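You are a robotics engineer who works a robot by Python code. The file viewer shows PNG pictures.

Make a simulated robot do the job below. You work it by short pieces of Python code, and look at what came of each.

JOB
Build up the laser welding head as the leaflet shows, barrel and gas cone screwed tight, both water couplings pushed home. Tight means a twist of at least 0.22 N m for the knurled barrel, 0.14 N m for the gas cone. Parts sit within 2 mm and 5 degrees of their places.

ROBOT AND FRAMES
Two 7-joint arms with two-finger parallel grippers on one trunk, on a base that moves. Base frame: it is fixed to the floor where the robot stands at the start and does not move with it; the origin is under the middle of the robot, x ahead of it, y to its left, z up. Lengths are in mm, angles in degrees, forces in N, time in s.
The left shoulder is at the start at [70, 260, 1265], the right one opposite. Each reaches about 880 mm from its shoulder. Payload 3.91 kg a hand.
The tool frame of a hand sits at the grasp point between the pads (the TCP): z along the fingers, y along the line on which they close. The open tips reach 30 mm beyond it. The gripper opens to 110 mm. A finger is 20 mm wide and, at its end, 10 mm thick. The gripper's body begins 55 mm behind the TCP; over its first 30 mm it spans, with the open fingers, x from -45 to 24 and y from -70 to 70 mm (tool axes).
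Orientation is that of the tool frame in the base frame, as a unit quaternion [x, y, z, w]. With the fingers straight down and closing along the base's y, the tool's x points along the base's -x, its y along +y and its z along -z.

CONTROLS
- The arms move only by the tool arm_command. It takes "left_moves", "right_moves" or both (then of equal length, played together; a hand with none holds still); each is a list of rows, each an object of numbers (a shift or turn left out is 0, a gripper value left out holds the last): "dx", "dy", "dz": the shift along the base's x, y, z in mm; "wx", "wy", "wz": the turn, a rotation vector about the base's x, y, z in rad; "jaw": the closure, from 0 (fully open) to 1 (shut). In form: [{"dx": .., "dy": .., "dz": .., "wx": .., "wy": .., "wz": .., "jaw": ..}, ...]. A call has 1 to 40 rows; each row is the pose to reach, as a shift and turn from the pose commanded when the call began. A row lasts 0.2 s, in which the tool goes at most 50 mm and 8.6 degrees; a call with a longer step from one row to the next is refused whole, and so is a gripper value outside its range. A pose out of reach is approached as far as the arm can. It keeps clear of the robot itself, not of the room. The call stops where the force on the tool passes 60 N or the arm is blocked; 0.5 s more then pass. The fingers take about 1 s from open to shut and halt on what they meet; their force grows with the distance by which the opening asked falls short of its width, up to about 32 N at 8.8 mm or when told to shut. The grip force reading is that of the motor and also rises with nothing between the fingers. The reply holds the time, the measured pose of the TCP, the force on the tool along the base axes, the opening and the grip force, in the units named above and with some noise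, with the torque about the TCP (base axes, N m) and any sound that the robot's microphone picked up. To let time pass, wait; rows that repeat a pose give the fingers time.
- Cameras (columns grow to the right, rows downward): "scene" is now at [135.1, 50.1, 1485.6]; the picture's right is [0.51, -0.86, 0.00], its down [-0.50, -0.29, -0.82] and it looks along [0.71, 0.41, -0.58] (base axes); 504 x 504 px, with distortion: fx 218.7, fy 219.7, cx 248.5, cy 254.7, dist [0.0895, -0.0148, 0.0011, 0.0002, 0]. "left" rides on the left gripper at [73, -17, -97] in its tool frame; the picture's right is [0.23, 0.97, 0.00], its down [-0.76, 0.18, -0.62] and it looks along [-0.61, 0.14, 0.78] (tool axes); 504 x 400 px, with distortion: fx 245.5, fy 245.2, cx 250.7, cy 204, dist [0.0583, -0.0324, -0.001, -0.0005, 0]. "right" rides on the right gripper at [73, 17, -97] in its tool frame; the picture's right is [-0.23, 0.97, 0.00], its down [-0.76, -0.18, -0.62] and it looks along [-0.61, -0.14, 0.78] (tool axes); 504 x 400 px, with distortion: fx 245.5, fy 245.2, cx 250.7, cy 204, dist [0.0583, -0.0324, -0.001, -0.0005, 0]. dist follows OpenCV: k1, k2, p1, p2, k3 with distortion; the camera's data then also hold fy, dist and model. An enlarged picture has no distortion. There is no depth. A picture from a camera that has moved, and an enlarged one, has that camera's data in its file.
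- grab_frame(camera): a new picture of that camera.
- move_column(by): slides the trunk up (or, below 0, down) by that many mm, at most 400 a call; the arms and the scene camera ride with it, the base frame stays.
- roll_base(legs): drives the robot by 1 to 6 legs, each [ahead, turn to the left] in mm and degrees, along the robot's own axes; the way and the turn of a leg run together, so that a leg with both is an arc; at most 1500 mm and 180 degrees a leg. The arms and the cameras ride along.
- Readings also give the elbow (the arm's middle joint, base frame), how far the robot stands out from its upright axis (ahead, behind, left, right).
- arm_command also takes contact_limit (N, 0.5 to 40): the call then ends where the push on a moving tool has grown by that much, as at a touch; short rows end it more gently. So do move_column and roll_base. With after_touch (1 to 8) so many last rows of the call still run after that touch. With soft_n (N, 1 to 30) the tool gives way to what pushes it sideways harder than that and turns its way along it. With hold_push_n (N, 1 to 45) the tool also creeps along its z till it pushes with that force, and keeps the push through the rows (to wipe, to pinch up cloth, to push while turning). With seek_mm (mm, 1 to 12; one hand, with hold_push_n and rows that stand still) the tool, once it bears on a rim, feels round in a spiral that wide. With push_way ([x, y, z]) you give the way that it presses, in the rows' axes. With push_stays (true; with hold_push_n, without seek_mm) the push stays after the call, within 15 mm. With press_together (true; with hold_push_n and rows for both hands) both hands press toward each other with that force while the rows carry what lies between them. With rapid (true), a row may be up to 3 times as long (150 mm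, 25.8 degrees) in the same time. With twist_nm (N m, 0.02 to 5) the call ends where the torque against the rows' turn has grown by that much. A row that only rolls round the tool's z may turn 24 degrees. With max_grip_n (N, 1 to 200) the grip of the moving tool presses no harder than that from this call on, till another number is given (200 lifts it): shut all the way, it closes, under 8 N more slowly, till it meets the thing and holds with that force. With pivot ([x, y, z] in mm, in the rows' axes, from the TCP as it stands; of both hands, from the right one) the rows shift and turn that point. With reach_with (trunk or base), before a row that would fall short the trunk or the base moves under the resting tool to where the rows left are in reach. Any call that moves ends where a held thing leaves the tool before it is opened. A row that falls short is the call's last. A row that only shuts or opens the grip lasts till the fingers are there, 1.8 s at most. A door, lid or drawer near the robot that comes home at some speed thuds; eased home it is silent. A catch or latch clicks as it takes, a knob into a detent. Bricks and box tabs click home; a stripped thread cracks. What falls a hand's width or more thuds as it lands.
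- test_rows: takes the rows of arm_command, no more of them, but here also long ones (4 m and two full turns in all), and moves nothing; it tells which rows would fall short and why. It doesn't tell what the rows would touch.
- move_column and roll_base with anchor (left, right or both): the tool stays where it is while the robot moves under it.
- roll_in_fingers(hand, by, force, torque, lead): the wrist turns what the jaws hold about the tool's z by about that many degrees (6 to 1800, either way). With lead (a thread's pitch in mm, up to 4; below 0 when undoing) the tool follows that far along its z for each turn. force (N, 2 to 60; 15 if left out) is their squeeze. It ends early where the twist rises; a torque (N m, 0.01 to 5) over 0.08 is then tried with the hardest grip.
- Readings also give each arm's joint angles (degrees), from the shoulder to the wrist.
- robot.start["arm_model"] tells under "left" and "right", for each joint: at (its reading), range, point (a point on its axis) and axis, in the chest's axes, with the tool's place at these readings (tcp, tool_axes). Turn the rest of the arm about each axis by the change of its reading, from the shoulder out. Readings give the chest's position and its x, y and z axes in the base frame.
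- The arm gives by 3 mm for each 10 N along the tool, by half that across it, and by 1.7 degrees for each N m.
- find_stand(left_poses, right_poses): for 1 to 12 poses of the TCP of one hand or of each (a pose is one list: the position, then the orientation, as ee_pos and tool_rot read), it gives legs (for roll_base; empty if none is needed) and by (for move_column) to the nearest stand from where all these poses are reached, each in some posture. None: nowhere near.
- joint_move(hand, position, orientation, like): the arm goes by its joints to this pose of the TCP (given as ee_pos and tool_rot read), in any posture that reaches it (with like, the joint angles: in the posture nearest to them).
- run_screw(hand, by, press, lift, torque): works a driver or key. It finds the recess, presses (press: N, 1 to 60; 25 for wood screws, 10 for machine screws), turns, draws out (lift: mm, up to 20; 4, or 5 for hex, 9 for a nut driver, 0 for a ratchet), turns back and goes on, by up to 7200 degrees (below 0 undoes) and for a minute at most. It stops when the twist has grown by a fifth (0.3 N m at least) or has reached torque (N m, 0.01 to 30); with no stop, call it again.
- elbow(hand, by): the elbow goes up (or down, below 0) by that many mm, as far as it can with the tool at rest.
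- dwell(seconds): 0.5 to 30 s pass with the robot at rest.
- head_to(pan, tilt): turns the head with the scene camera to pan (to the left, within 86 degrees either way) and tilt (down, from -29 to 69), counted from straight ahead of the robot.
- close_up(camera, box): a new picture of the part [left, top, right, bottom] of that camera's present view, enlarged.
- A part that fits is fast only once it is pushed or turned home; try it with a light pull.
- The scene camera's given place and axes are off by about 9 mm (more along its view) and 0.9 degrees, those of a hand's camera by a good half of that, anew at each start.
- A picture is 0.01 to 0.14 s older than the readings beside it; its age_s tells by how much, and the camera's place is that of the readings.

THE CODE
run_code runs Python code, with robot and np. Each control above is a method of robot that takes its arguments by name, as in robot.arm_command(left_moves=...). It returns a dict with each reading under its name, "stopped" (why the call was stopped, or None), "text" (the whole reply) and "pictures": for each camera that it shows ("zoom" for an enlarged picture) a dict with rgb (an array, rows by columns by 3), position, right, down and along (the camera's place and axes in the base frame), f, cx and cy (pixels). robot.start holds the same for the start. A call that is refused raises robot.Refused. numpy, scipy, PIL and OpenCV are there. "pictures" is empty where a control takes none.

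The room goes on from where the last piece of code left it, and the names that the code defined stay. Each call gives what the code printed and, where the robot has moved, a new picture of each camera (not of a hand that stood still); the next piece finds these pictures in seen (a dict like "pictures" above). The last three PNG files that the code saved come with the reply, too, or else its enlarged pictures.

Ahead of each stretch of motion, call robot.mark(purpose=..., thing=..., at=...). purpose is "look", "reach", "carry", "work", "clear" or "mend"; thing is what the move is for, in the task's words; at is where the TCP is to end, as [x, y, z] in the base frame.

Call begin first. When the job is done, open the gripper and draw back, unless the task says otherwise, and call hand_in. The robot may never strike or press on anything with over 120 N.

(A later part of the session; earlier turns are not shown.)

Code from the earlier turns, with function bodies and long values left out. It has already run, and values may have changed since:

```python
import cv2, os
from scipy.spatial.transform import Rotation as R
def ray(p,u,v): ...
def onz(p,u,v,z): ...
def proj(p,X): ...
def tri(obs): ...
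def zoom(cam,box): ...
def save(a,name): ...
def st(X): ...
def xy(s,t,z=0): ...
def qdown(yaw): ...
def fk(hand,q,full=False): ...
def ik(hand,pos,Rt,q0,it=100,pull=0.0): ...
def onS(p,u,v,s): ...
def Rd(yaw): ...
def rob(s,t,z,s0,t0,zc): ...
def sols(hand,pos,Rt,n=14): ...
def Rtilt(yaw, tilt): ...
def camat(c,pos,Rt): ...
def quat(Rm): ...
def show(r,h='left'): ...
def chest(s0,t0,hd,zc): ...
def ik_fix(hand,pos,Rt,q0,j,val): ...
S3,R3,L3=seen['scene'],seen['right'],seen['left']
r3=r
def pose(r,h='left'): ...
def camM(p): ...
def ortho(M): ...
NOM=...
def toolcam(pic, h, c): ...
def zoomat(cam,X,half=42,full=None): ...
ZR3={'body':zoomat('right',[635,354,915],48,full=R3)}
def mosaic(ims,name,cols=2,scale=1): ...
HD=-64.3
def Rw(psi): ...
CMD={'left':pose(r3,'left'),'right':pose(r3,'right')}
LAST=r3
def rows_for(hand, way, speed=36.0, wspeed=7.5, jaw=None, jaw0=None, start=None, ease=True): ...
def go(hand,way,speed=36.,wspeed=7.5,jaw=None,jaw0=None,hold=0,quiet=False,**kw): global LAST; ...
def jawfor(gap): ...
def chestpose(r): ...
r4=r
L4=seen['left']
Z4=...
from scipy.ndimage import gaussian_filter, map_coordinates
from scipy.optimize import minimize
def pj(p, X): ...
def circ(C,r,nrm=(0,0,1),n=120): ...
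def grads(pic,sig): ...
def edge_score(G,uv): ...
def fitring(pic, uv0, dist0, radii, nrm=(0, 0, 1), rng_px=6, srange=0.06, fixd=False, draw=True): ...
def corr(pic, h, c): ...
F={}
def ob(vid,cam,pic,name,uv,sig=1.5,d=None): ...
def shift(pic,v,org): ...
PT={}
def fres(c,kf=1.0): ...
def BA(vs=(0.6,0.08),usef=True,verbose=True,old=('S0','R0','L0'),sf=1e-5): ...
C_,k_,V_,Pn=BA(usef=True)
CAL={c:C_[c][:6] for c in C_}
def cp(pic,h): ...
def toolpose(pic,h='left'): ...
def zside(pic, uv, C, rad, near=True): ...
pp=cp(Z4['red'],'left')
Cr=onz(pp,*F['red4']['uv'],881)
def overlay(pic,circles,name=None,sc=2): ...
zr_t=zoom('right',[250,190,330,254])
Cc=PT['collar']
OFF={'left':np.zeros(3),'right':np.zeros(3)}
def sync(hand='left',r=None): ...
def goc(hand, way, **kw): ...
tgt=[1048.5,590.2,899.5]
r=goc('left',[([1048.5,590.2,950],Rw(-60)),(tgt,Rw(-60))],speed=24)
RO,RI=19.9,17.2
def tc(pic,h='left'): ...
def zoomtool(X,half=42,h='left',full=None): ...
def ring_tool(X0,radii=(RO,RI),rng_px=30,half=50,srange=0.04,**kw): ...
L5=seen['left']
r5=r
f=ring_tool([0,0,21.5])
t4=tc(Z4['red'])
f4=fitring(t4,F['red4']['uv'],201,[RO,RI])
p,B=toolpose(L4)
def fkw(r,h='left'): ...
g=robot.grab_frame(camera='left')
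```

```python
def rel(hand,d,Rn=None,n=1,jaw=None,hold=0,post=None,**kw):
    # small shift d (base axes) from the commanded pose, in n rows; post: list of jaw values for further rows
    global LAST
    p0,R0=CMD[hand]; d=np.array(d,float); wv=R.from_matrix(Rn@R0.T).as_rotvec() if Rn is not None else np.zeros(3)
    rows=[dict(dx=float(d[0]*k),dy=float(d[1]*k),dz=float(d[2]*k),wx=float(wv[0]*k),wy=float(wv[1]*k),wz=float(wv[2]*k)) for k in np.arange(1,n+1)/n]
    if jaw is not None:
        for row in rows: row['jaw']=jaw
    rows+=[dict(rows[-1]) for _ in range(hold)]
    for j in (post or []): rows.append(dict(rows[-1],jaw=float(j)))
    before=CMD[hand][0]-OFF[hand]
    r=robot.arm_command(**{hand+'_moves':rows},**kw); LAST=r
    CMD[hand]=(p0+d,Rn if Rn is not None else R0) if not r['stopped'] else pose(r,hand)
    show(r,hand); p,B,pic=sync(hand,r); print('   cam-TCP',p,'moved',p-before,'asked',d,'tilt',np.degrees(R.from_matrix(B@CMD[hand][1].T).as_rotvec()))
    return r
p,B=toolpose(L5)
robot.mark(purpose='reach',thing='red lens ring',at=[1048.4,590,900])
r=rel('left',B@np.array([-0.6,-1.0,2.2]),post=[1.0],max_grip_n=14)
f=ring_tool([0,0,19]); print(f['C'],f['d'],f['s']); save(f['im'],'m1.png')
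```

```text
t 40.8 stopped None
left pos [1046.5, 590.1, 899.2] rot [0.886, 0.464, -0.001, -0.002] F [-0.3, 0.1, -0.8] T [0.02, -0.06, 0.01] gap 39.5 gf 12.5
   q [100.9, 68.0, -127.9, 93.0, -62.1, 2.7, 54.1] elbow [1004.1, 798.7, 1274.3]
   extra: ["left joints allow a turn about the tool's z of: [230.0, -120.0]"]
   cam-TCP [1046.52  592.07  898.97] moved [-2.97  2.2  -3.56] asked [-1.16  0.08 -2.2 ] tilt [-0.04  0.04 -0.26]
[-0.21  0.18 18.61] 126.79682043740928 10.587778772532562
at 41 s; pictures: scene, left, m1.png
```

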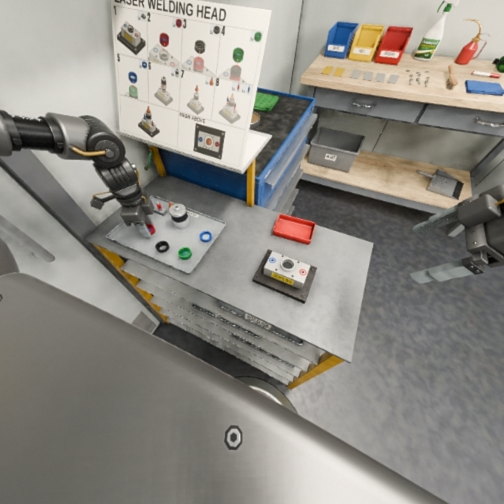

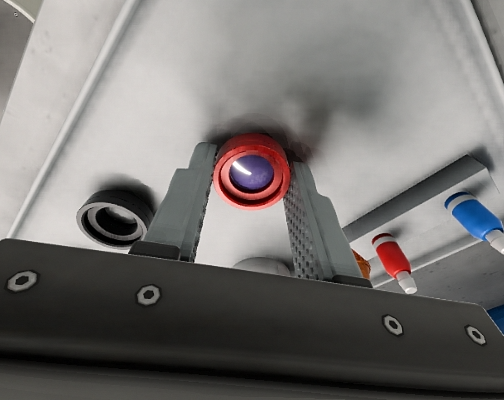

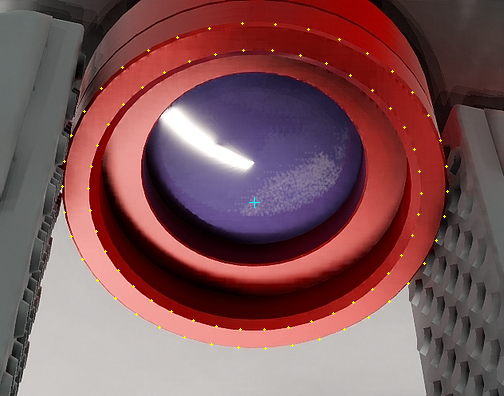

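```python
HELD=f['C'].copy()
Rrob=R.from_euler('z',HD,degrees=True).as_matrix()
COL=np.array([635.3,356.2,926.3])
RR=Rrob@Rtilt(90,50); pr=COL+Rrob@np.array([17,-152,98.])
pc,Rc=chestpose(LAST); q,ep,er,pts=ik('right',Rc.T@(pr-pc),Rc.T@RR,LAST['right_joint angles'],pull=0.05); print(pr,q,ep,er,st(Rc@pts[3]+pc))
def go2(wl,wr,sl=38,sr=30,**kw):
    global LAST
    a=rows_for('left',wl,sl,jaw=kw.pop('jawl',None),jaw0=kw.pop('jawl0',None)); b=rows_for('right',wr,sr,wspeed=kw.pop('wr',4),jaw=kw.pop('jawr',None),jaw0=kw.pop('jawr0',None))
    n=max(len(a),len(b)); a+=[dict(a[-1]) for _ in range(n-len(a))]; b+=[dict(b[-1]) for _ in range(n-len(b))]
    t=robot.test_rows(left_moves=a,right_moves=b); print(t['text'])
    r=robot.arm_command(left_moves=a,right_moves=b,**kw); LAST=r
    for h,w in (('left',wl),('right',wr)): CMD[h]=(np.array(w[-1][0],float),w[-1][1]) if not r['stopped'] else pose(r,h)
    show(r,'both'); return r
OFF['left']=np.array([0.3,1.0,0.5])
p0=CMD['left'][0]; tgt=COL+[0,0,138]
assert ep<1
robot.mark(purpose='carry',thing='red lens ring',at=[float(v) for v in tgt])
r=go2([(p0+[0,0,60],Rw(-60)),(p0+[-50,-22,115],Rw(-56)),(tgt+OFF['left'],Rw(-25))],[(pr,RR)])
print(st(np.array(r['left_elbow'])))
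```

```text
[ 505.71  274.97 1024.3 ] [  90.94   39.53 -105.86  112.22  -27.8    10.4    74.31] 0.0028348941647406375 0.00018045755795617123 [ 166.91  137.44 1258.66]
every row is in reach
t 44.0 stopped stopped in row 14 (left hand): the held thing left the tool; the commanded pose is now the measured one
left pos [736.6, 415.7, 1049.5] rot [0.754, 0.657, 0.003, 0.0] F [0.5, -0.1, -0.9] T [-0.03, 0.01, -0.01] gap 23.8 gf 0.1
   q [112.0, 27.4, -111.9, 118.7, -71.3, 11.7, 145.9] elbow [902.1, 564.0, 1386.1]
right pos [509.4, 276.2, 1025.2] rot [-0.199, 0.884, 0.091, 0.412] F [0.5, 0.5, 0.1] T [-0.02, 0.05, 0.0] gap 109.7 gf 0.0
   q [96.9, 37.7, -116.5, 112.5, -19.0, 10.6, 76.4] elbow [103.3, 195.6, 1290.5]
   extra: ["left joints allow a turn about the tool's z of: [320.0, -20.0]", "right joints allow a turn about the tool's z of: [100.0, -250.0]", 'heard: thud', 'stopped in row 14 (left hand): the held thing left the tool; the commanded pose is now the measured one']
[1056.6   124.38 1386.1 ]
at 44 s; pictures: scene, right, left
```

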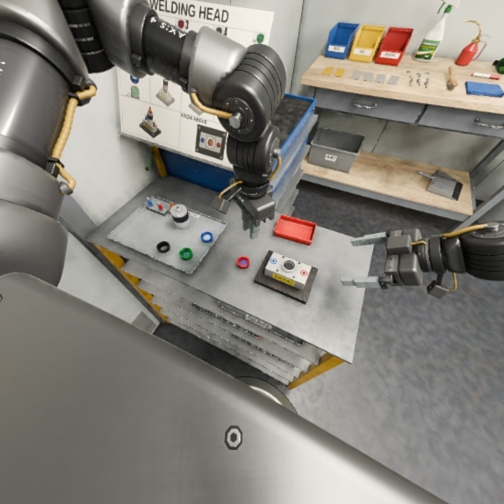

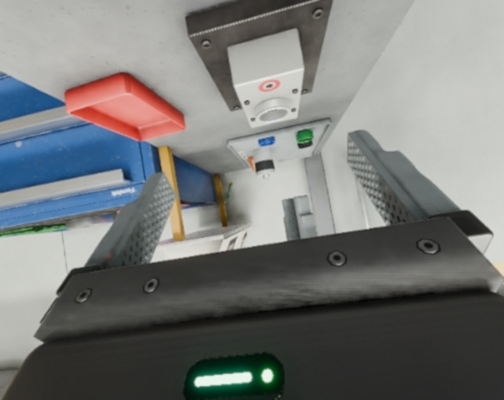

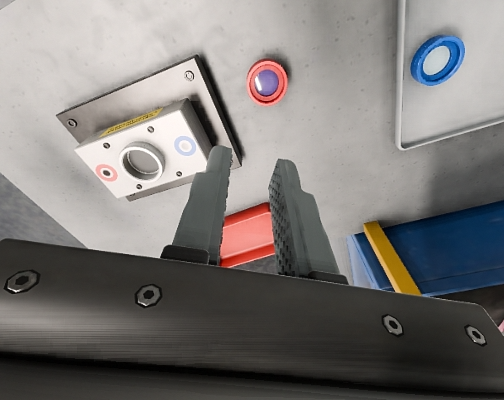

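```python
r6=r; L6,R6,S6=seen['left'],seen['right'],seen['scene']
print(r['text'])
Z6={'red':zoom('left',[225,48,309,115]),'body':zoom('left',[85,115,205,210]),'blue':zoom('left',[396,28,480,95])}
ZR6=zoom('right',[225,65,315,137]); ZS6=zoom('scene',[228,235,312,319])
mosaic([Z6['red'],Z6['body'],ZR6,ZS6],'m1.png')
```

```text
time: 44.0
left_ee_pos: [736.6, 415.7, 1049.5]
left_tool_rot: [0.754, 0.657, 0.003, 0.0]
left_contact_force: [0.5, -0.1, -0.9]
left_torque: [-0.03, 0.01, -0.01]
left_finger_gap: 23.8
left_finger_force: 0.1
left_joint angles: [112.0, 27.4, -111.9, 118.7, -71.3, 11.7, 145.9]
left_elbow: [902.1, 564.0, 1386.1]
right_ee_pos: [509.4, 276.2, 1025.2]
right_tool_rot: [-0.199, 0.884, 0.091, 0.412]
right_contact_force: [0.5, 0.5, 0.1]
right_torque: [-0.02, 0.05, 0.0]
right_finger_gap: 109.7
right_finger_force: 0.0
right_joint angles: [96.9, 37.7, -116.5, 112.5, -19.0, 10.6, 76.4]
right_elbow: [103.3, 195.6, 1290.5]
left joints allow a turn about the tool's z of: [320.0, -20.0]
right joints allow a turn about the tool's z of: [100.0, -250.0]
trunk travel left (down, up): [-775.0, 165.0]
robot x, y, heading: [358.8, 747.1, -64.4]
stands out: [559.0, 284.0, 486.0, 542.0]
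chest position: [362.1, 747.4, 1263.8]
chest axes: [[0.4328, -0.9015, 0.0003], [0.9015, 0.4328, -0.0038], [0.0033, 0.0019, 1.0]]
head pan, tilt: [24.9, 54.9]
heard: thud
stopped in row 14 (left hand): the held thing left the tool; the commanded pose is now the measured one
at 45 s; pictures: m1.png
```

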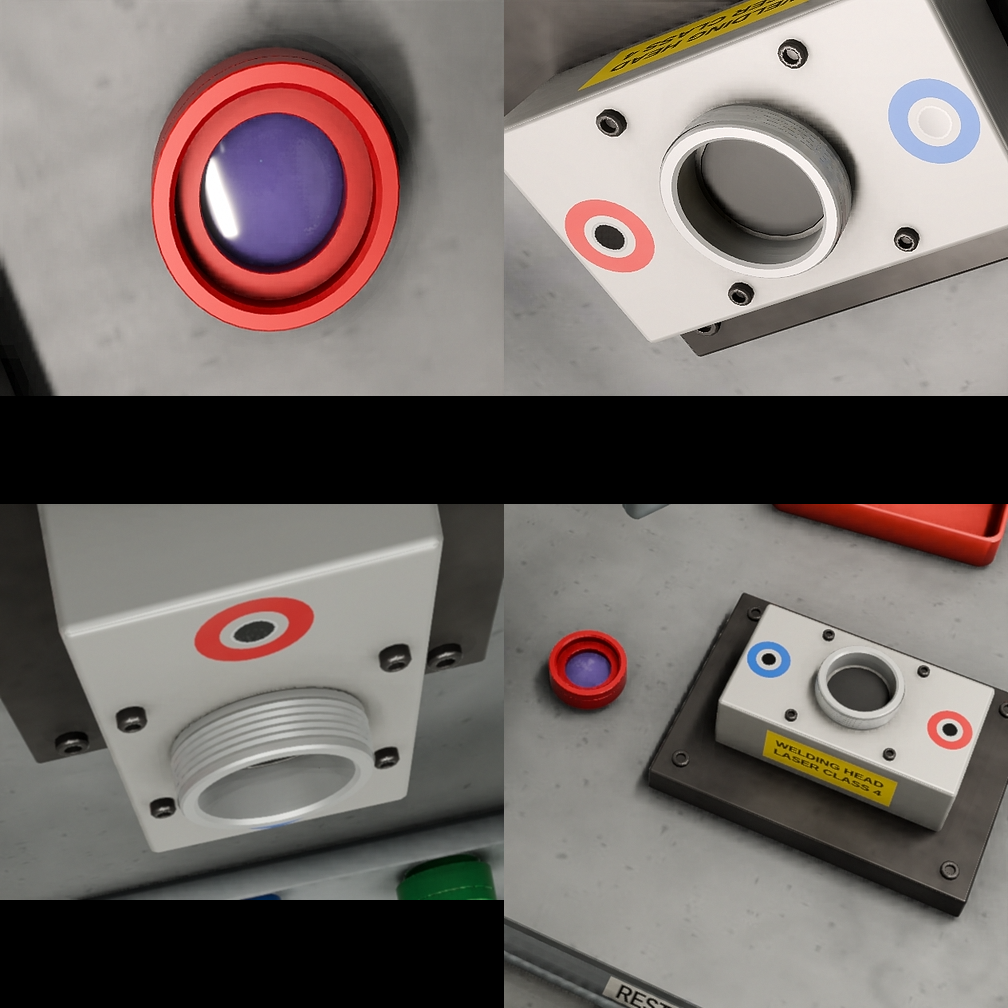

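```python
zlab=zoom('scene',[225,295,295,345])
pp=cp(Z6['red'],'left'); o,w=ray(pp,279,203); F['red6']=f=fitring(pp,(279,203),(877.5-o[2])/w[2],[RO,RI],rng_px=10,srange=0.03); print(f['C'],f['uv'])
pp=cp(Z6['body'],'left'); uv=pj(pp,COL)[0]; print(uv)
for a in [(160,175),(335,222),(225,126),(270,277),(172,178),(321,220),(228,140),(266,265)]: print(a,np.linalg.norm(onz(pp,*a,926.3)-onz(pp,247,203,926.3)))
F['col6']=fc=fitring(pp,(247,203),np.linalg.norm(COL-pp['position']),[19.0,16.3],rng_px=8,srange=0.03); print(fc['C'],fc['uv'])
pp=cp(ZS6,'scene'); o,w=ray(pp,84,158); fs=fitring(pp,(84,158),(877.5-o[2])/w[2],[RO,RI],rng_px=6,srange=0.02); print(fs['C'],fs['uv'])
mosaic([f['im'],fc['im'],fs['im'],zlab],'m1.png')
```

```text
[751.49 426.28 877.18] [275.03 204.05]
[245.45 198.31]
(160, 175) 19.234189695611548
(335, 222) 19.94901877302676
(225, 126) 19.210670686728598
(270, 277) 20.47475130912479
(172, 178) 16.646937230289215
(321, 220) 16.752768149344206
(228, 140) 15.861438745946844
(266, 265) 17.00652368157225
[636.2  355.92 928.21] [246.91 203.8 ]
[755.52 423.05 867.1 ] [ 83.82 158.32]
at 45 s; pictures: m1.png
```

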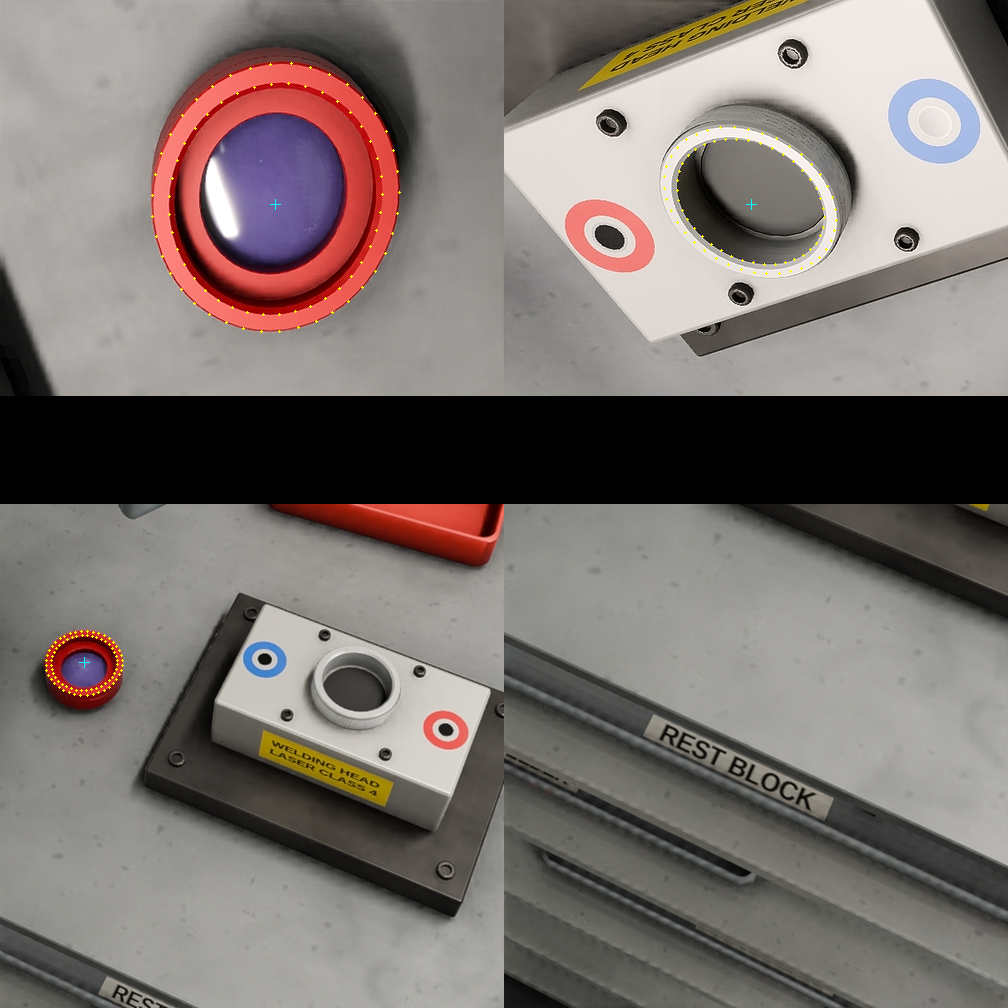

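```python
pp=cp(Z6['body'],'left')
best=[]
for ro,ri in [(19.3,16.5),(19.6,16.5),(19.6,16.3),(19.9,16.5),(19.4,16.2),(19.7,16.7)]:
    fc=fitring(pp,(247,203),np.linalg.norm(COL-pp['position']),[ro,ri],rng_px=2,srange=0.02); print(ro,ri,fc['s'],fc['C'],fc['uv']); best.append((fc['s'],ro,ri,fc))
fc=max(best,key=lambda a:a[0])[3]
ob('L6','left',Z6['body'],'collar',fc['uv'],0.8)
for n,uv in dict(pred=(105.5,236.5),pblue=(431.5,122),sNL=(105,125),sFL=(287.5,56.5),sFR=(401.5,242),sNR=(235.5,296.5)).items(): ob('L6','left',Z6['body'],n,uv,1.5 if n[0]=='p' else 3)
ob('L6','left',Z6['red'],'red2',F['red6']['uv'],0.7,F['red6']['d']*19.2/RO); ob('S6','scene',ZS6,'red2',fs['uv'],0.8)
ob('L5','left',F['red5']['pic'],'red',F['red5']['uv'],0.8,F['red5']['d']*19.2/RO)
for n,uv in dict(pred=(445.5,226),pblue=(264.5,155.5),sNL=(385,250),sFL=(287,210.5),sFR=(324.5,130.5),sNR=(419.5,166),bNL=(445.5,366.5),bFL=(176.5,254),collar=(357,175)).items(): ob('S6','scene',ZS6,n,uv)
for n,uv in dict(pred=(254,126.5),collar=(277,283)).items(): ob('R6','right',ZR6,n,uv,2)
for n,uv in dict(sNL=(396,160),sNR=(131,221),sFR=(163,309),sFL=(387,258)).items(): ob('R6','right',ZR6,n,uv,3)
C_,k_,V_,Pn=BA(vs=(0.9,0.12))
```

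```text
19.3 16.5 9.471211635941753 [635.05 354.27 925.52] [246.9  203.89]
19.6 16.5 9.554326707451207 [634.88 354.01 925.25] [246.72 204.2 ]
19.6 16.3 9.949719056667673 [636.42 356.2  928.76] [246.93 203.99]
19.9 16.5 10.151595705645596 [635.35 354.71 926.26] [246.82 203.89]
19.4 16.2 9.70519289014485 [636.91 356.87 929.87] [246.99 203.99]
19.7 16.7 9.55403140658829 [633.77 352.46 922.6 ] [246.76 204.03]
chi2 59.744191484965455 n 167 ring R 19.885183801063988 17.19239849466991
left [-5.47  0.87  9.52 -0.07 -0.16  0.03] 1.0 +- [0.38 0.43 0.56 0.15 0.16 0.14]
right [ 3.84 -1.25 -4.68 -0.07 -0.02 -0.02] 1.0 +- [1.97 1.86 2.36 0.24 0.26 0.22]
scene [-9.54 -3.11 12.99 -0.24  0.49  0.04] 1.0 +- [2.22 2.48 1.84 0.19 0.18 0.15]
L0 [-0.26 -0.04 -0.08 -0.    0.04 -0.01]; L3 [ 0.17 -0.58  0.35 -0.06 -0.04 -0.02]; L4 [-0.15  0.08  0.48 -0.01  0.05  0.03]; L5 [-0.09  0.16 -0.18  0.01  0.   -0.  ]; L6 [-0.19  0.28 -0.43  0.04  0.    0.  ]; R0 [ 0.03 -0.01  0.11  0.01 -0.   -0.  ]; R3 [ 0.17  0.37  0.74  0.06 -0.08  0.03]; R6 [ 0.02 -0.31 -0.96 -0.05  0.09 -0.04]; S0 [ 0.09 -0.1   0.04 -0.04 -0.01 -0.04]; S3 [ 0.09  0.06 -0.06  0.01 -0.01  0.01]; S6 [ 0.11  0.08 -0.06  0.02 -0.03  0.  ]; 
B0 [-0.67 -0.76  0.35  0.04 -0.03 -0.03] fres [ 1.1 -3.2  0.4  2.1  3.5 -3.  -1.5  5.7  4.4 -1.  -4.3 -3.2 -3.3  3.
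  1.3  0.1  1.6 -2.4]
[('S3', 'barrel', array([-1.4,  3. ])), ('S0', 'green', array([-0.6,  3.5])), ('S0', 'blue', array([-0.1,  2.8])), ('S0', 'cone', array([ 2.5, -1.3])), ('S6', 'collar', array([0.1, 3.2]))]
bFL [677.5 428.3 880.1]; bNL [553.8 371.  880.4]; bNR [594.5 283.8 879.5]; barrel [1013.7  486.1  942. ]; black [956.8 588.6 880. ]; blue [905.5 459.2 879.1]; cblue [1148.6  533.9  912.8]; collar [635.6 355.9 927.2]; cone [1086.3  481.6  904.7]; cred [1108.1  515.5  913. ]; green [887.3 547.8 883.3]; pblue [676.9 375.  916.7]; pred [594.9 337.2 916.6]; red [1048.3  590.2  881.5]; red2 [751.2 426.9 876.9]; sFL [647.1 388.8 918.3]; sFR [668.1 343.3 918.2]; sNL [603.4 368.6 918.2]; sNR [624.5 323.1 918.3];
at 45 s; pictures: none, as the robot has not moved
```

```python
CAL={c:C_[c][:6] for c in C_}; PT.update(Pn); COL=PT['collar'].copy()
OFF['left']=np.zeros(3)
tgt=np.array([751.2,426.9,900.])
robot.mark(purpose='mend',thing='red lens ring (pick it up again)',at=[float(v) for v in tgt])
r=goc('left',[(tgt+[0,0,60],Rw(-28)),(tgt,Rw(-28))],speed=28,jaw=jawfor(58),jaw0=jawfor(58))
f=ring_tool([0,0,23]); print(f['C'],f['d'],f['s']); save(f['im'],'m1.png')
```

```text
t 46.9 stopped None
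left pos [747.7, 426.0, 897.9] rot [0.72, 0.694, 0.001, -0.001] F [0.4, 0.3, -0.2] T [-0.01, 0.0, -0.01] gap 57.9 gf 0.0
   q [94.0, 28.0, -119.6, 111.7, -62.8, -6.4, 143.4] elbow [909.1, 549.5, 1273.8]
   extra: ["left joints allow a turn about the tool's z of: [320.0, -30.0]"]
   err [-3.5 -0.9 -2.1] [ 0.16 -0.    0.19] elbow st [1056.73  108.28 1273.8 ]
   cam-TCP [748.58 424.83 897.72] miss [-2.62 -2.07 -2.28] tilt [0.12 0.08 0.21]
[ 1.58  3.15 20.96] 128.37945481343777 10.076464587732008
at 47 s; pictures: scene, right, left, m1.png
```

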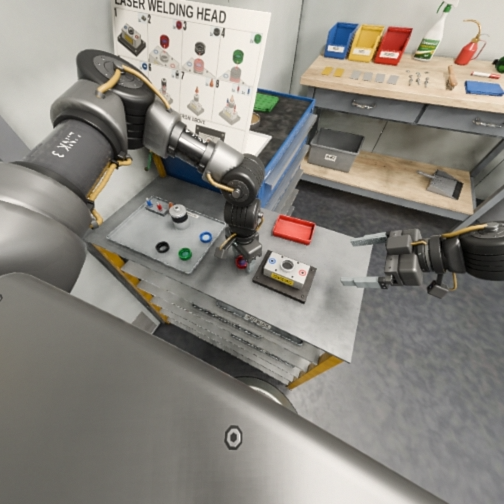

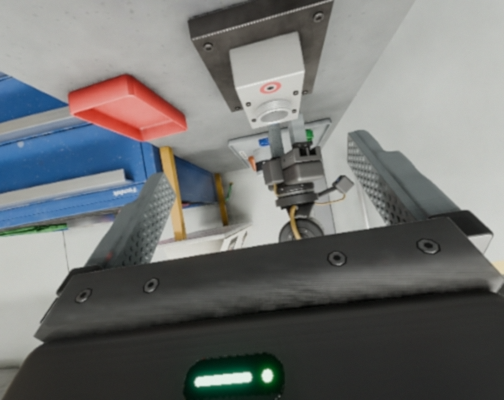

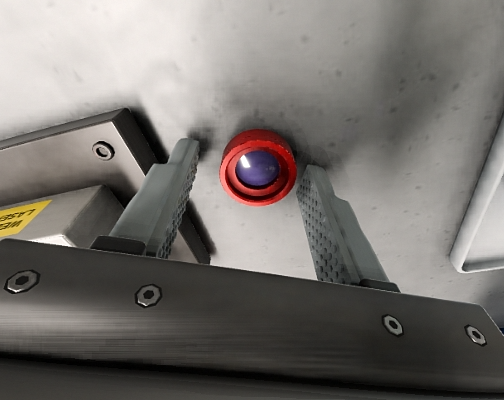

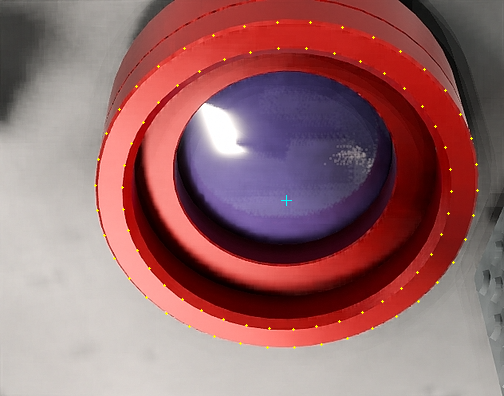

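```python
B=CMD['left'][1]
r=rel('left',B@np.array([1.6,3.15,4.0]),post=[1.0],max_grip_n=200)
f=ring_tool([0,0,17]); print(f['C'],f['d'],f['s']); HELD=f['C'].copy()
zz=zoom('left',[185,115,325,226])
mosaic([f['im'],zz],'m1.png',2,1.5)
```

```text
t 48.0 stopped None
left pos [751.8, 427.4, 894.2] rot [0.72, 0.694, 0.001, -0.001] F [-0.4, 0.4, 0.5] T [0.02, 0.04, -0.03] gap 39.2 gf 32.4
   q [93.6, 28.6, -119.8, 111.6, -62.7, -6.8, 142.8] elbow [916.5, 553.7, 1271.6]
   extra: ["left joints allow a turn about the tool's z of: [320.0, -30.0]"]
   cam-TCP [752.28 427.64 893.45] moved [ 3.69  2.81 -4.27] asked [ 3.21  1.47 -4.  ] tilt [0.17 0.1  0.3 ]
[-1.32  0.15 16.92] 126.11807685236323 9.370713051414466
at 48 s; pictures: scene, left, m1.png
```

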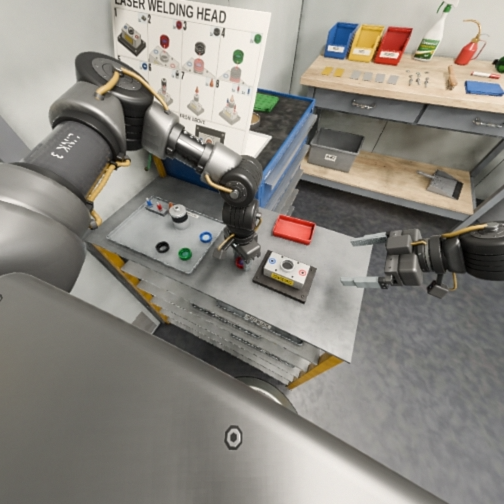

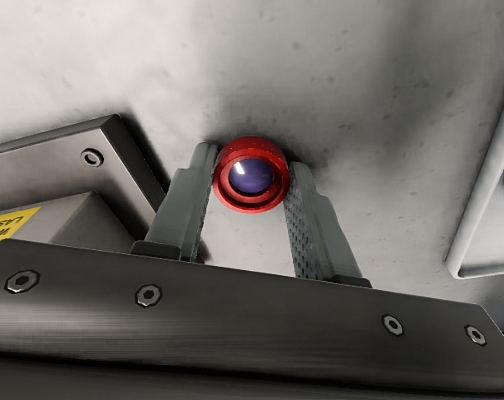

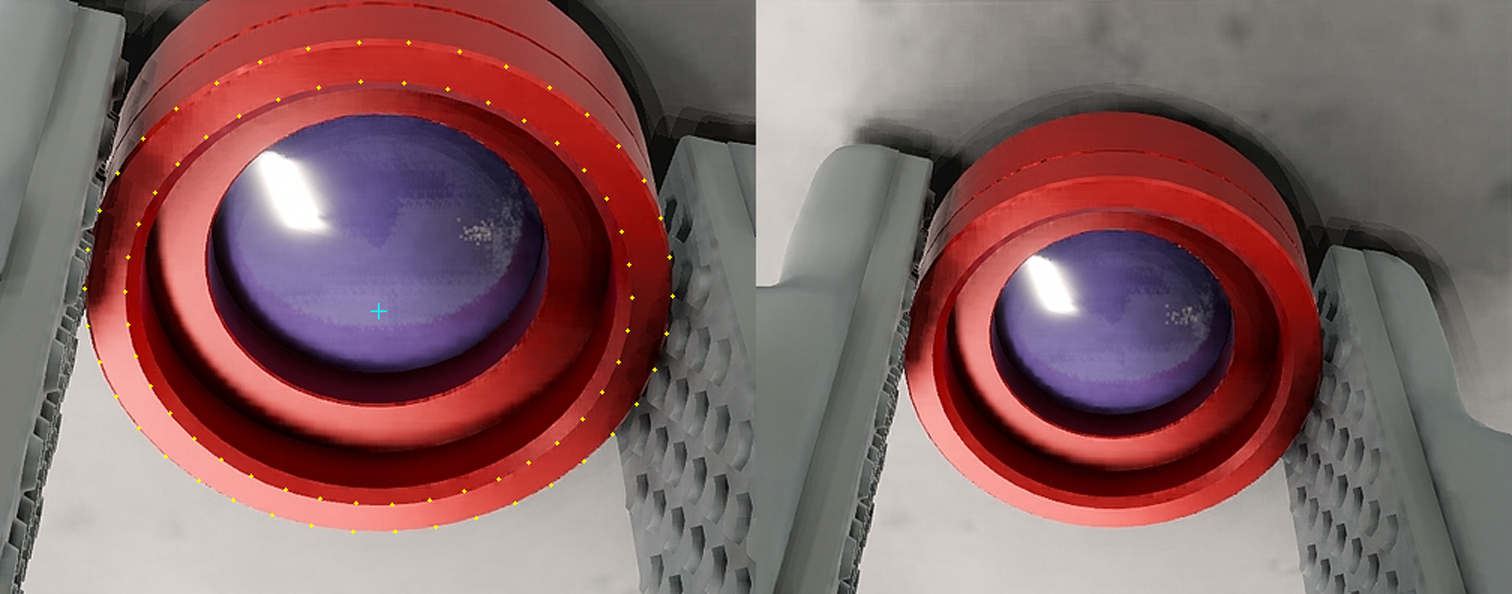

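```python
robot.mark(purpose='carry',thing='red lens ring',at=[float(COL[0]),float(COL[1]),963.])
r=rel('left',[0,0,40],n=4)
f=ring_tool([-1.3,0,17]); print(f['C'],f['d'],f['s'])
zz=zoom('left',[185,115,325,226])
mosaic([f['im'],zz],'m1.png',2,1.5)
```

```text
t 49.2 stopped None
left pos [750.4, 428.5, 935.3] rot [0.72, 0.694, 0.001, -0.001] F [0.3, -0.5, -0.6] T [-0.03, -0.02, 0.02] gap 39.2 gf 32.0
   q [100.1, 29.3, -118.7, 115.9, -64.9, -1.9, 146.2] elbow [915.5, 558.5, 1301.2]
   extra: ["left joints allow a turn about the tool's z of: [320.0, -30.0]"]
   cam-TCP [750.52 428.19 935.74] moved [-1.76  0.55 42.29] asked [ 0.  0. 40.] tilt [0.09 0.14 0.23]
[-1.46  0.18 17.06] 126.31608086823671 10.246131321556701
at 49 s; pictures: scene, left, m1.png
```

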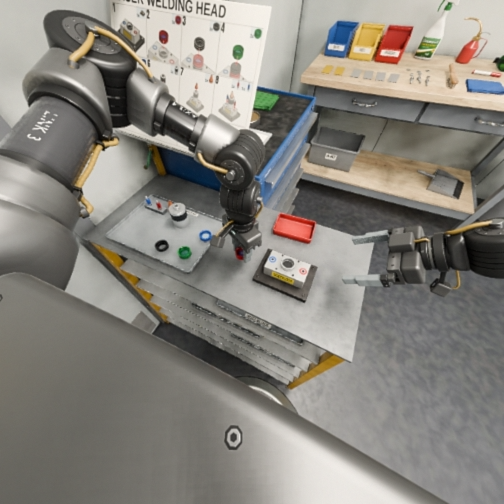

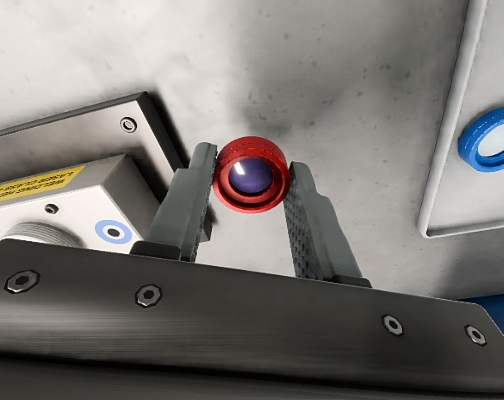

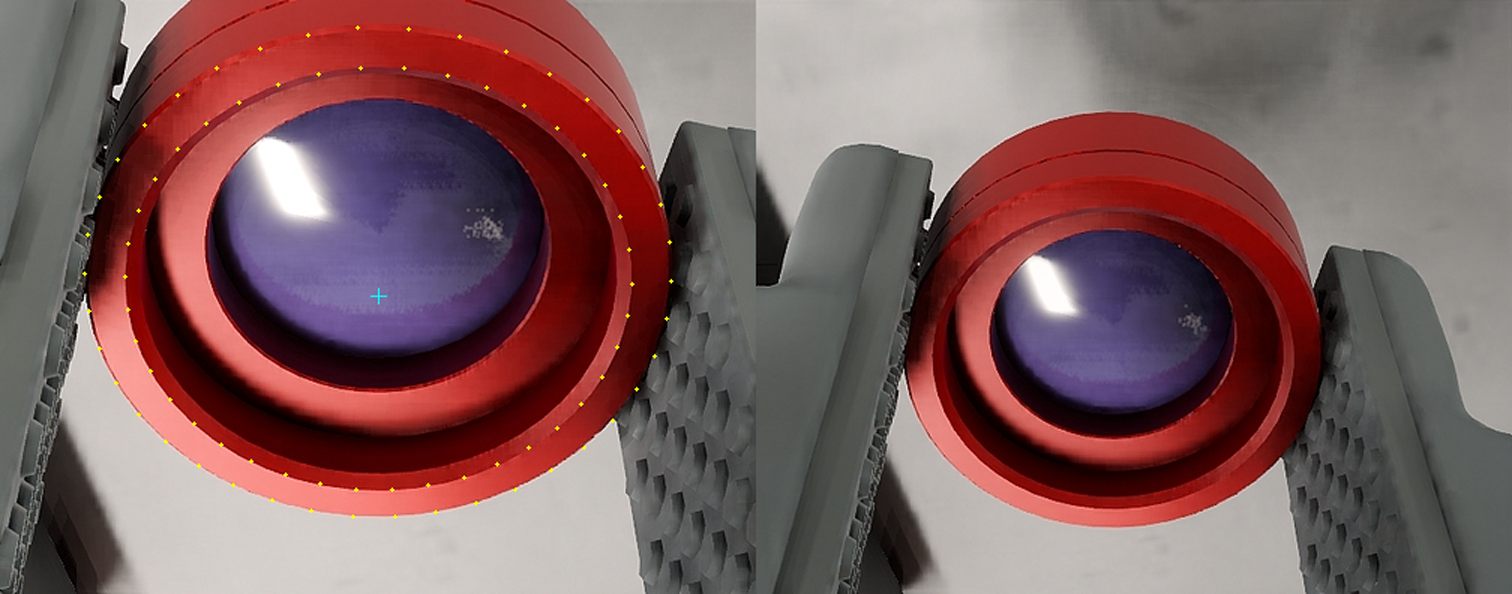

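```python
HELD=f['C'].copy()
Rg=Rw(-28); tgt=COL-Rg@np.array([HELD[0],HELD[1],HELD[2]+19.5+10])
OFF['left']=CMD['left'][0]-0.5*(toolpose(seen['left'])[0]+pose(r)[0])
p0=CMD['left'][0]-OFF['left']
r=goc('left',[([p0[0]-8,p0[1]-5,975],Rg),(tgt+[10,6,6],Rg),(tgt,Rg)],speed=25)
f=ring_tool(HELD,rng_px=10); print(f['C'],f['d'],f['s'])
def rgrab(X,half=45):
    g=robot.grab_frame(camera='right')['pictures']['right']; return zoomat('right',X,half,full=cp(g,'right'))
zl_=zoomtool([0,0,38],60); zr_=rgrab(COL+[0,0,12])
mosaic([zl_,zr_],'m1.png',2,1.5)
```

```text
t 51.9 stopped None
left pos [637.3, 354.1, 977.0] rot [0.72, 0.694, 0.001, -0.001] F [0.4, -0.3, -1.1] T [0.01, -0.01, -0.01] gap 39.2 gf 32.0
   q [102.3, 10.3, -111.4, 105.8, -68.4, 6.7, 156.8] elbow [821.2, 477.8, 1324.1]
   extra: ["left joints allow a turn about the tool's z of: [340.0, -10.0]"]
   err [-2.14 -3.34  2.78] [ 0.16 -0.    0.19] elbow st [ 946.62   81.02 1324.1 ]
   cam-TCP [637.83 356.09 976.18] miss [ 2.34 -1.33  2.44] tilt [0.09 0.03 0.25]
[-1.34  0.16 16.95] 126.14914660919365 10.578503034302045
at 52 s; pictures: scene, left, m1.png
```

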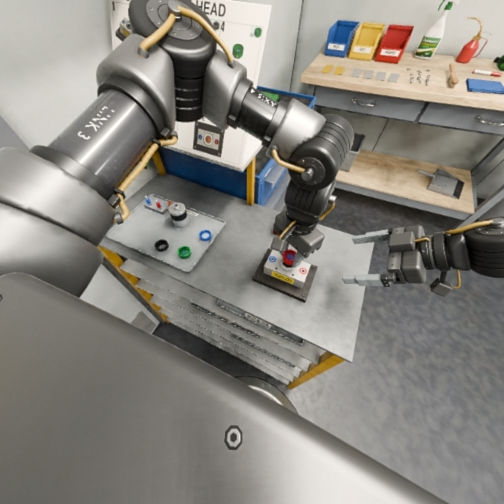

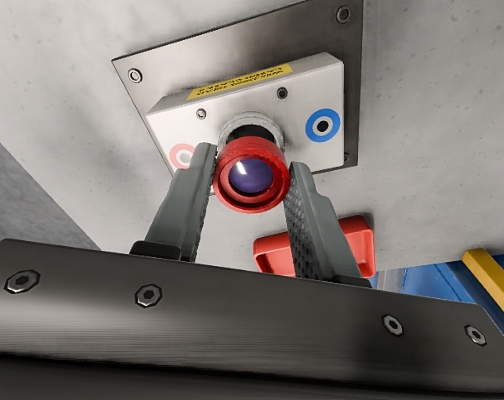

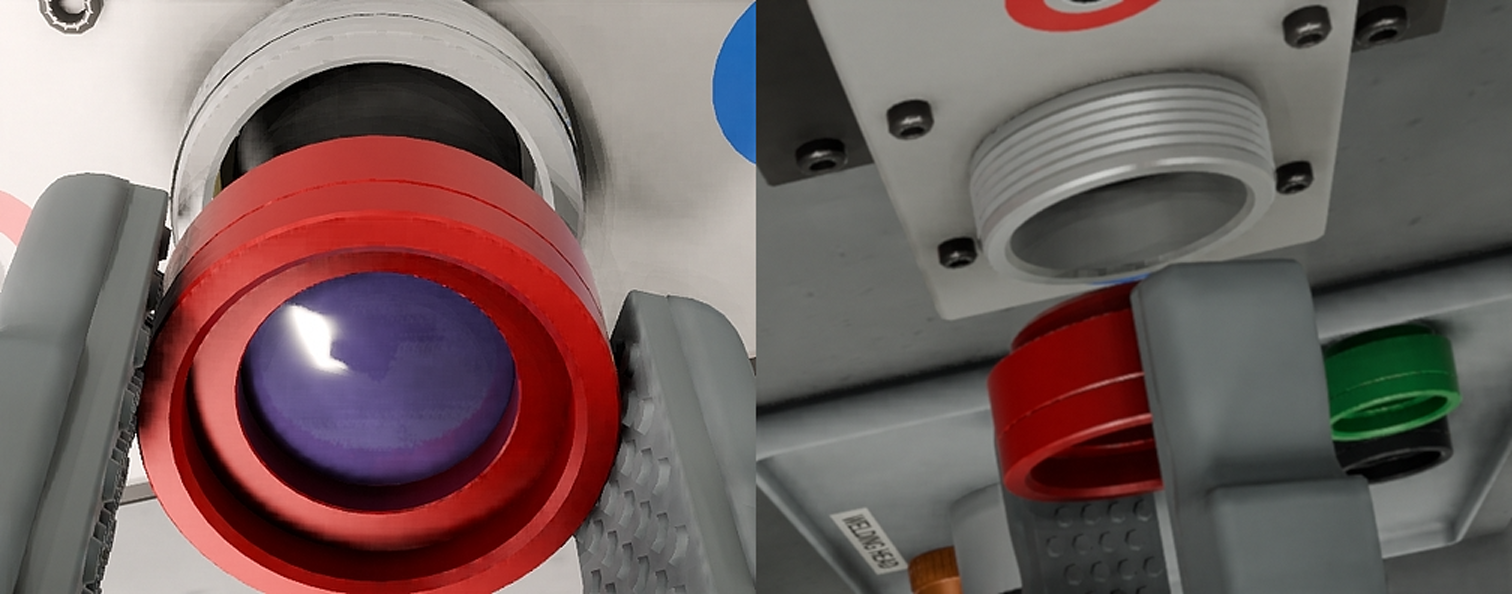

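```python
def arcpts(C,r,a0,a1,B=np.eye(3),n=None):
    n=n or max(8,int(abs(a1-a0)/3)); t=np.radians(np.linspace(a0,a1,n))
    return np.array(C)+(r*np.stack([np.cos(t),np.sin(t),0*t],1))@B.T
def escore(G,uv):
    t=np.gradient(uv,axis=0); nn=np.stack([t[:,1],-t[:,0]],1); nn/=np.linalg.norm(nn,axis=1)[:,None]
    g=np.stack([map_coordinates(G[0][c],uv.T[::-1],order=1)*nn[:,0]+map_coordinates(G[1][c],uv.T[::-1],order=1)*nn[:,1] for c in range(3)])
    return np.sqrt(np.linalg.norm(g,axis=0)+0.3)
def fitarcs(pic,C0,arcs,B=np.eye(3),rng=2.5,depth=2.0,step=0.35):
    # arcs: (dz, radius, a0, a1) in the frame B; searches across the ray (and along it by depth mm)
    C0=np.array(C0,float); w=C0-pic['position']; w/=np.linalg.norm(w); a=np.cross(B[:,2],w); a/=np.linalg.norm(a); b=np.cross(w,a)
    base=[arcpts(B[:,2]*dz,r_,a0,a1,B) for dz,r_,a0,a1 in arcs]
    def Cof(x): return C0+x[0]*a+x[1]*b+(x[2]*w if depth>0 else 0)
    def sc(x,G): C=Cof(x); return -np.concatenate([escore(G,pj(pic,P+C)) for P in base]).mean()
    G=grads(pic,1.8); G1=grads(pic,0.9); g=np.arange(-rng,rng+.01,step)
    x=np.array(min((sc([i,j,k],G),i,j,k) for i in g for j in g for k in ([-depth,0,depth] if depth>0 else [0]))[1:],float)
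    for GG in (G,G1): x=minimize(sc,x,args=(GG,),method='Nelder-Mead',options=dict(initial_simplex=x+np.vstack([np.zeros(3),np.diag([.15,.15,.7])]),xatol=0.01)).x
    C=Cof(x); im=pic['rgb'].copy()
    for P in base:
        for u,v in pj(pic,(P+C)[::2]): cv2.circle(im,(int(round(u)),int(round(v))),1,(255,255,0),-1)
    return dict(C=C,im=im,s=-sc(x,G1),uv=pj(pic,C)[0],w=w,a=a)
def atz(pic,C,z): o=pic['position']; return o+(C-o)*(z-o[2])/(C[2]-o[2])
L7=seen['left']; p,B=toolpose(L7); Ct=B.T@(COL-p); print('predicted collar in tool',Ct)
fa=fitarcs(tc(zl_),Ct,[(0,16.5,-75,70),(0,19.0,-70,70)]); print('left: collar',fa['C'],fa['s'],'at predicted z',atz(tc(zl_),fa['C'],Ct[2]))
# right camera: frame with x toward the camera
def frame_to(pic,C):
    x=pic['position']-C; x[2]=0; x/=np.linalg.norm(x); return np.array([x,np.cross([0,0,1],x),[0,0,1]]).T
pr_=cp(zr_,'right'); Br=frame_to(pr_,COL)
fb=fitarcs(pr_,COL,[(0,16.5,0,360),(0,19.6,80,280)],Br,depth=0,rng=4); print('right: collar',fb['C'],fb['s'])
Hw=p+B@HELD+(fb['C']-COL)
fc=fitarcs(pr_,Hw,[(0,19.9,20,170),(-14.3,20,10,85),(-6,20,10,85)],Br,depth=0,rng=3); print('right: ring',fc['C'],fc['s'],'rel',Br.T@(fc['C']-fb['C']),'pred',Br.T@(p+B@HELD-COL))
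print('Br y in tool',B.T@Br[:,1])
mosaic([fa['im'],fb['im'],fc['im']],'m1.png',3)
```

```text
predicted collar in tool [-0.3  -2.19 49.  ]
left: collar [ 0.19 -0.18 51.67] 5.342864216609158 at predicted z [ 1.49 -0.48 49.  ]
right: collar [635.93 357.25 929.48] 3.534266507923838
right: ring [638.29 355.35 960.47] 3.8911753808317764 rel [-1.29  2.75 30.99] pred [-1.53  2.19 31.94]
Br y in tool [-0.88  0.47 -0.  ]
at 52 s; pictures: m1.png
```

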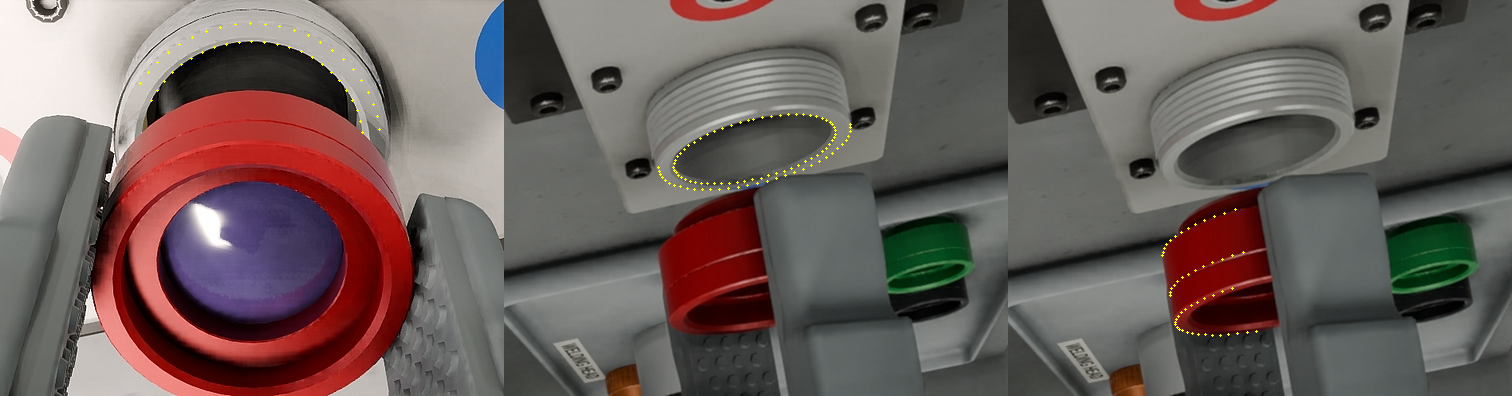

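```python
def align(HELD,fl,TOP,larcs,rarcs,gap_hint=None,lrng=3.0):
    # HELD: held ring's top centre in the tool; fl: its flange height; TOP: target's top centre (base frame)
    L=robot.grab_frame(camera='left')['pictures']['left']; p,B=toolpose(L); pe=pose(LAST)[0]; p=(p+pe)/2
    Ct=B.T@(TOP-p)
    zl_=zoomtool([Ct[0]+8,0,Ct[2]-6],48,full=L); zr_=rgrab(TOP+[0,0,10],48)
    fa=fitarcs(tc(zl_),Ct,larcs,depth=0,rng=lrng)
    pr_=cp(zr_,'right'); Br=frame_to(pr_,TOP)
    fb=fitarcs(pr_,TOP,rarcs,Br,depth=0,rng=4.5)
    Hw=TOP+B@(HELD-atz(tc(zl_),fa['C'],Ct[2]))+(fb['C']-TOP)
    fc=fitarcs(pr_,Hw,[(0,19.9,20,170),(-fl,20,10,88),(-6,20,10,88)],Br,depth=0,rng=2.5)
    # solve for the target along the left ray
    t=tc(zl_); zs=np.linspace(Ct[2]-6,Ct[2]+6,121); best=[]
    for z in zs:
        T=atz(t,fa['C'],z); e=pj(pr_,fb['C']+B@(HELD-T))[0]-fc['uv']; best.append((np.linalg.norm(e),z,T,e))
    b=min(best,key=lambda a:a[0]); mmpx=np.linalg.norm(TOP-pr_['position'])/pr_['f']
    print('pred',Ct,'target in tool',b[2],'resid mm',b[3]*mmpx,'-> move (tool)',b[2][:2]-HELD[:2],'flange gap',b[1]-HELD[2]-fl,'scores',round(fa['s'],1),round(fb['s'],1),round(fc['s'],1))
    im=fb['im'].copy(); m=(fc['im']!=zr_['rgb']).any(2); im[m]=(0,255,255)
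    mosaic([fa['im'],im],'m1.png',2,1.5)
    return b[2],B
B=CMD['left'][1]
r=rel('left',B@np.array([2.84,-0.61,8.0]),n=2)
LCOL=[(0,16.5,-62,58),(0,19.2,-65,62)]; RCOL=[(0,16.5,-60,110),(0,19.6,70,130),(-10.5,19.8,-80,80)]
T,B=align(HELD,14.3,COL,LCOL,RCOL)
```

```text
t 52.8 stopped None
left pos [634.6, 358.4, 969.2] rot [0.72, 0.694, 0.001, -0.001] F [0.1, -0.2, -1.5] T [0.0, 0.02, 0.01] gap 39.2 gf 32.5
   q [101.4, 10.3, -111.7, 106.3, -68.2, 5.6, 157.2] elbow [820.9, 475.2, 1318.8]
   extra: ["left joints allow a turn about the tool's z of: [340.0, -10.0]"]
   cam-TCP [634.87 357.72 969.65] moved [-2.96  1.64 -6.53] asked [-0.5   2.86 -8.  ] tilt [ 0.05 -0.07  0.23]
pred [-2.12  0.9  42.25] target in tool [-1.91  2.44 41.95] resid mm [-0.65  0.56] -> move (tool) [-0.44  2.26] flange gap 10.585749236930862 scores 2.8 3.8 4.0
at 53 s; pictures: scene, left, m1.png
```

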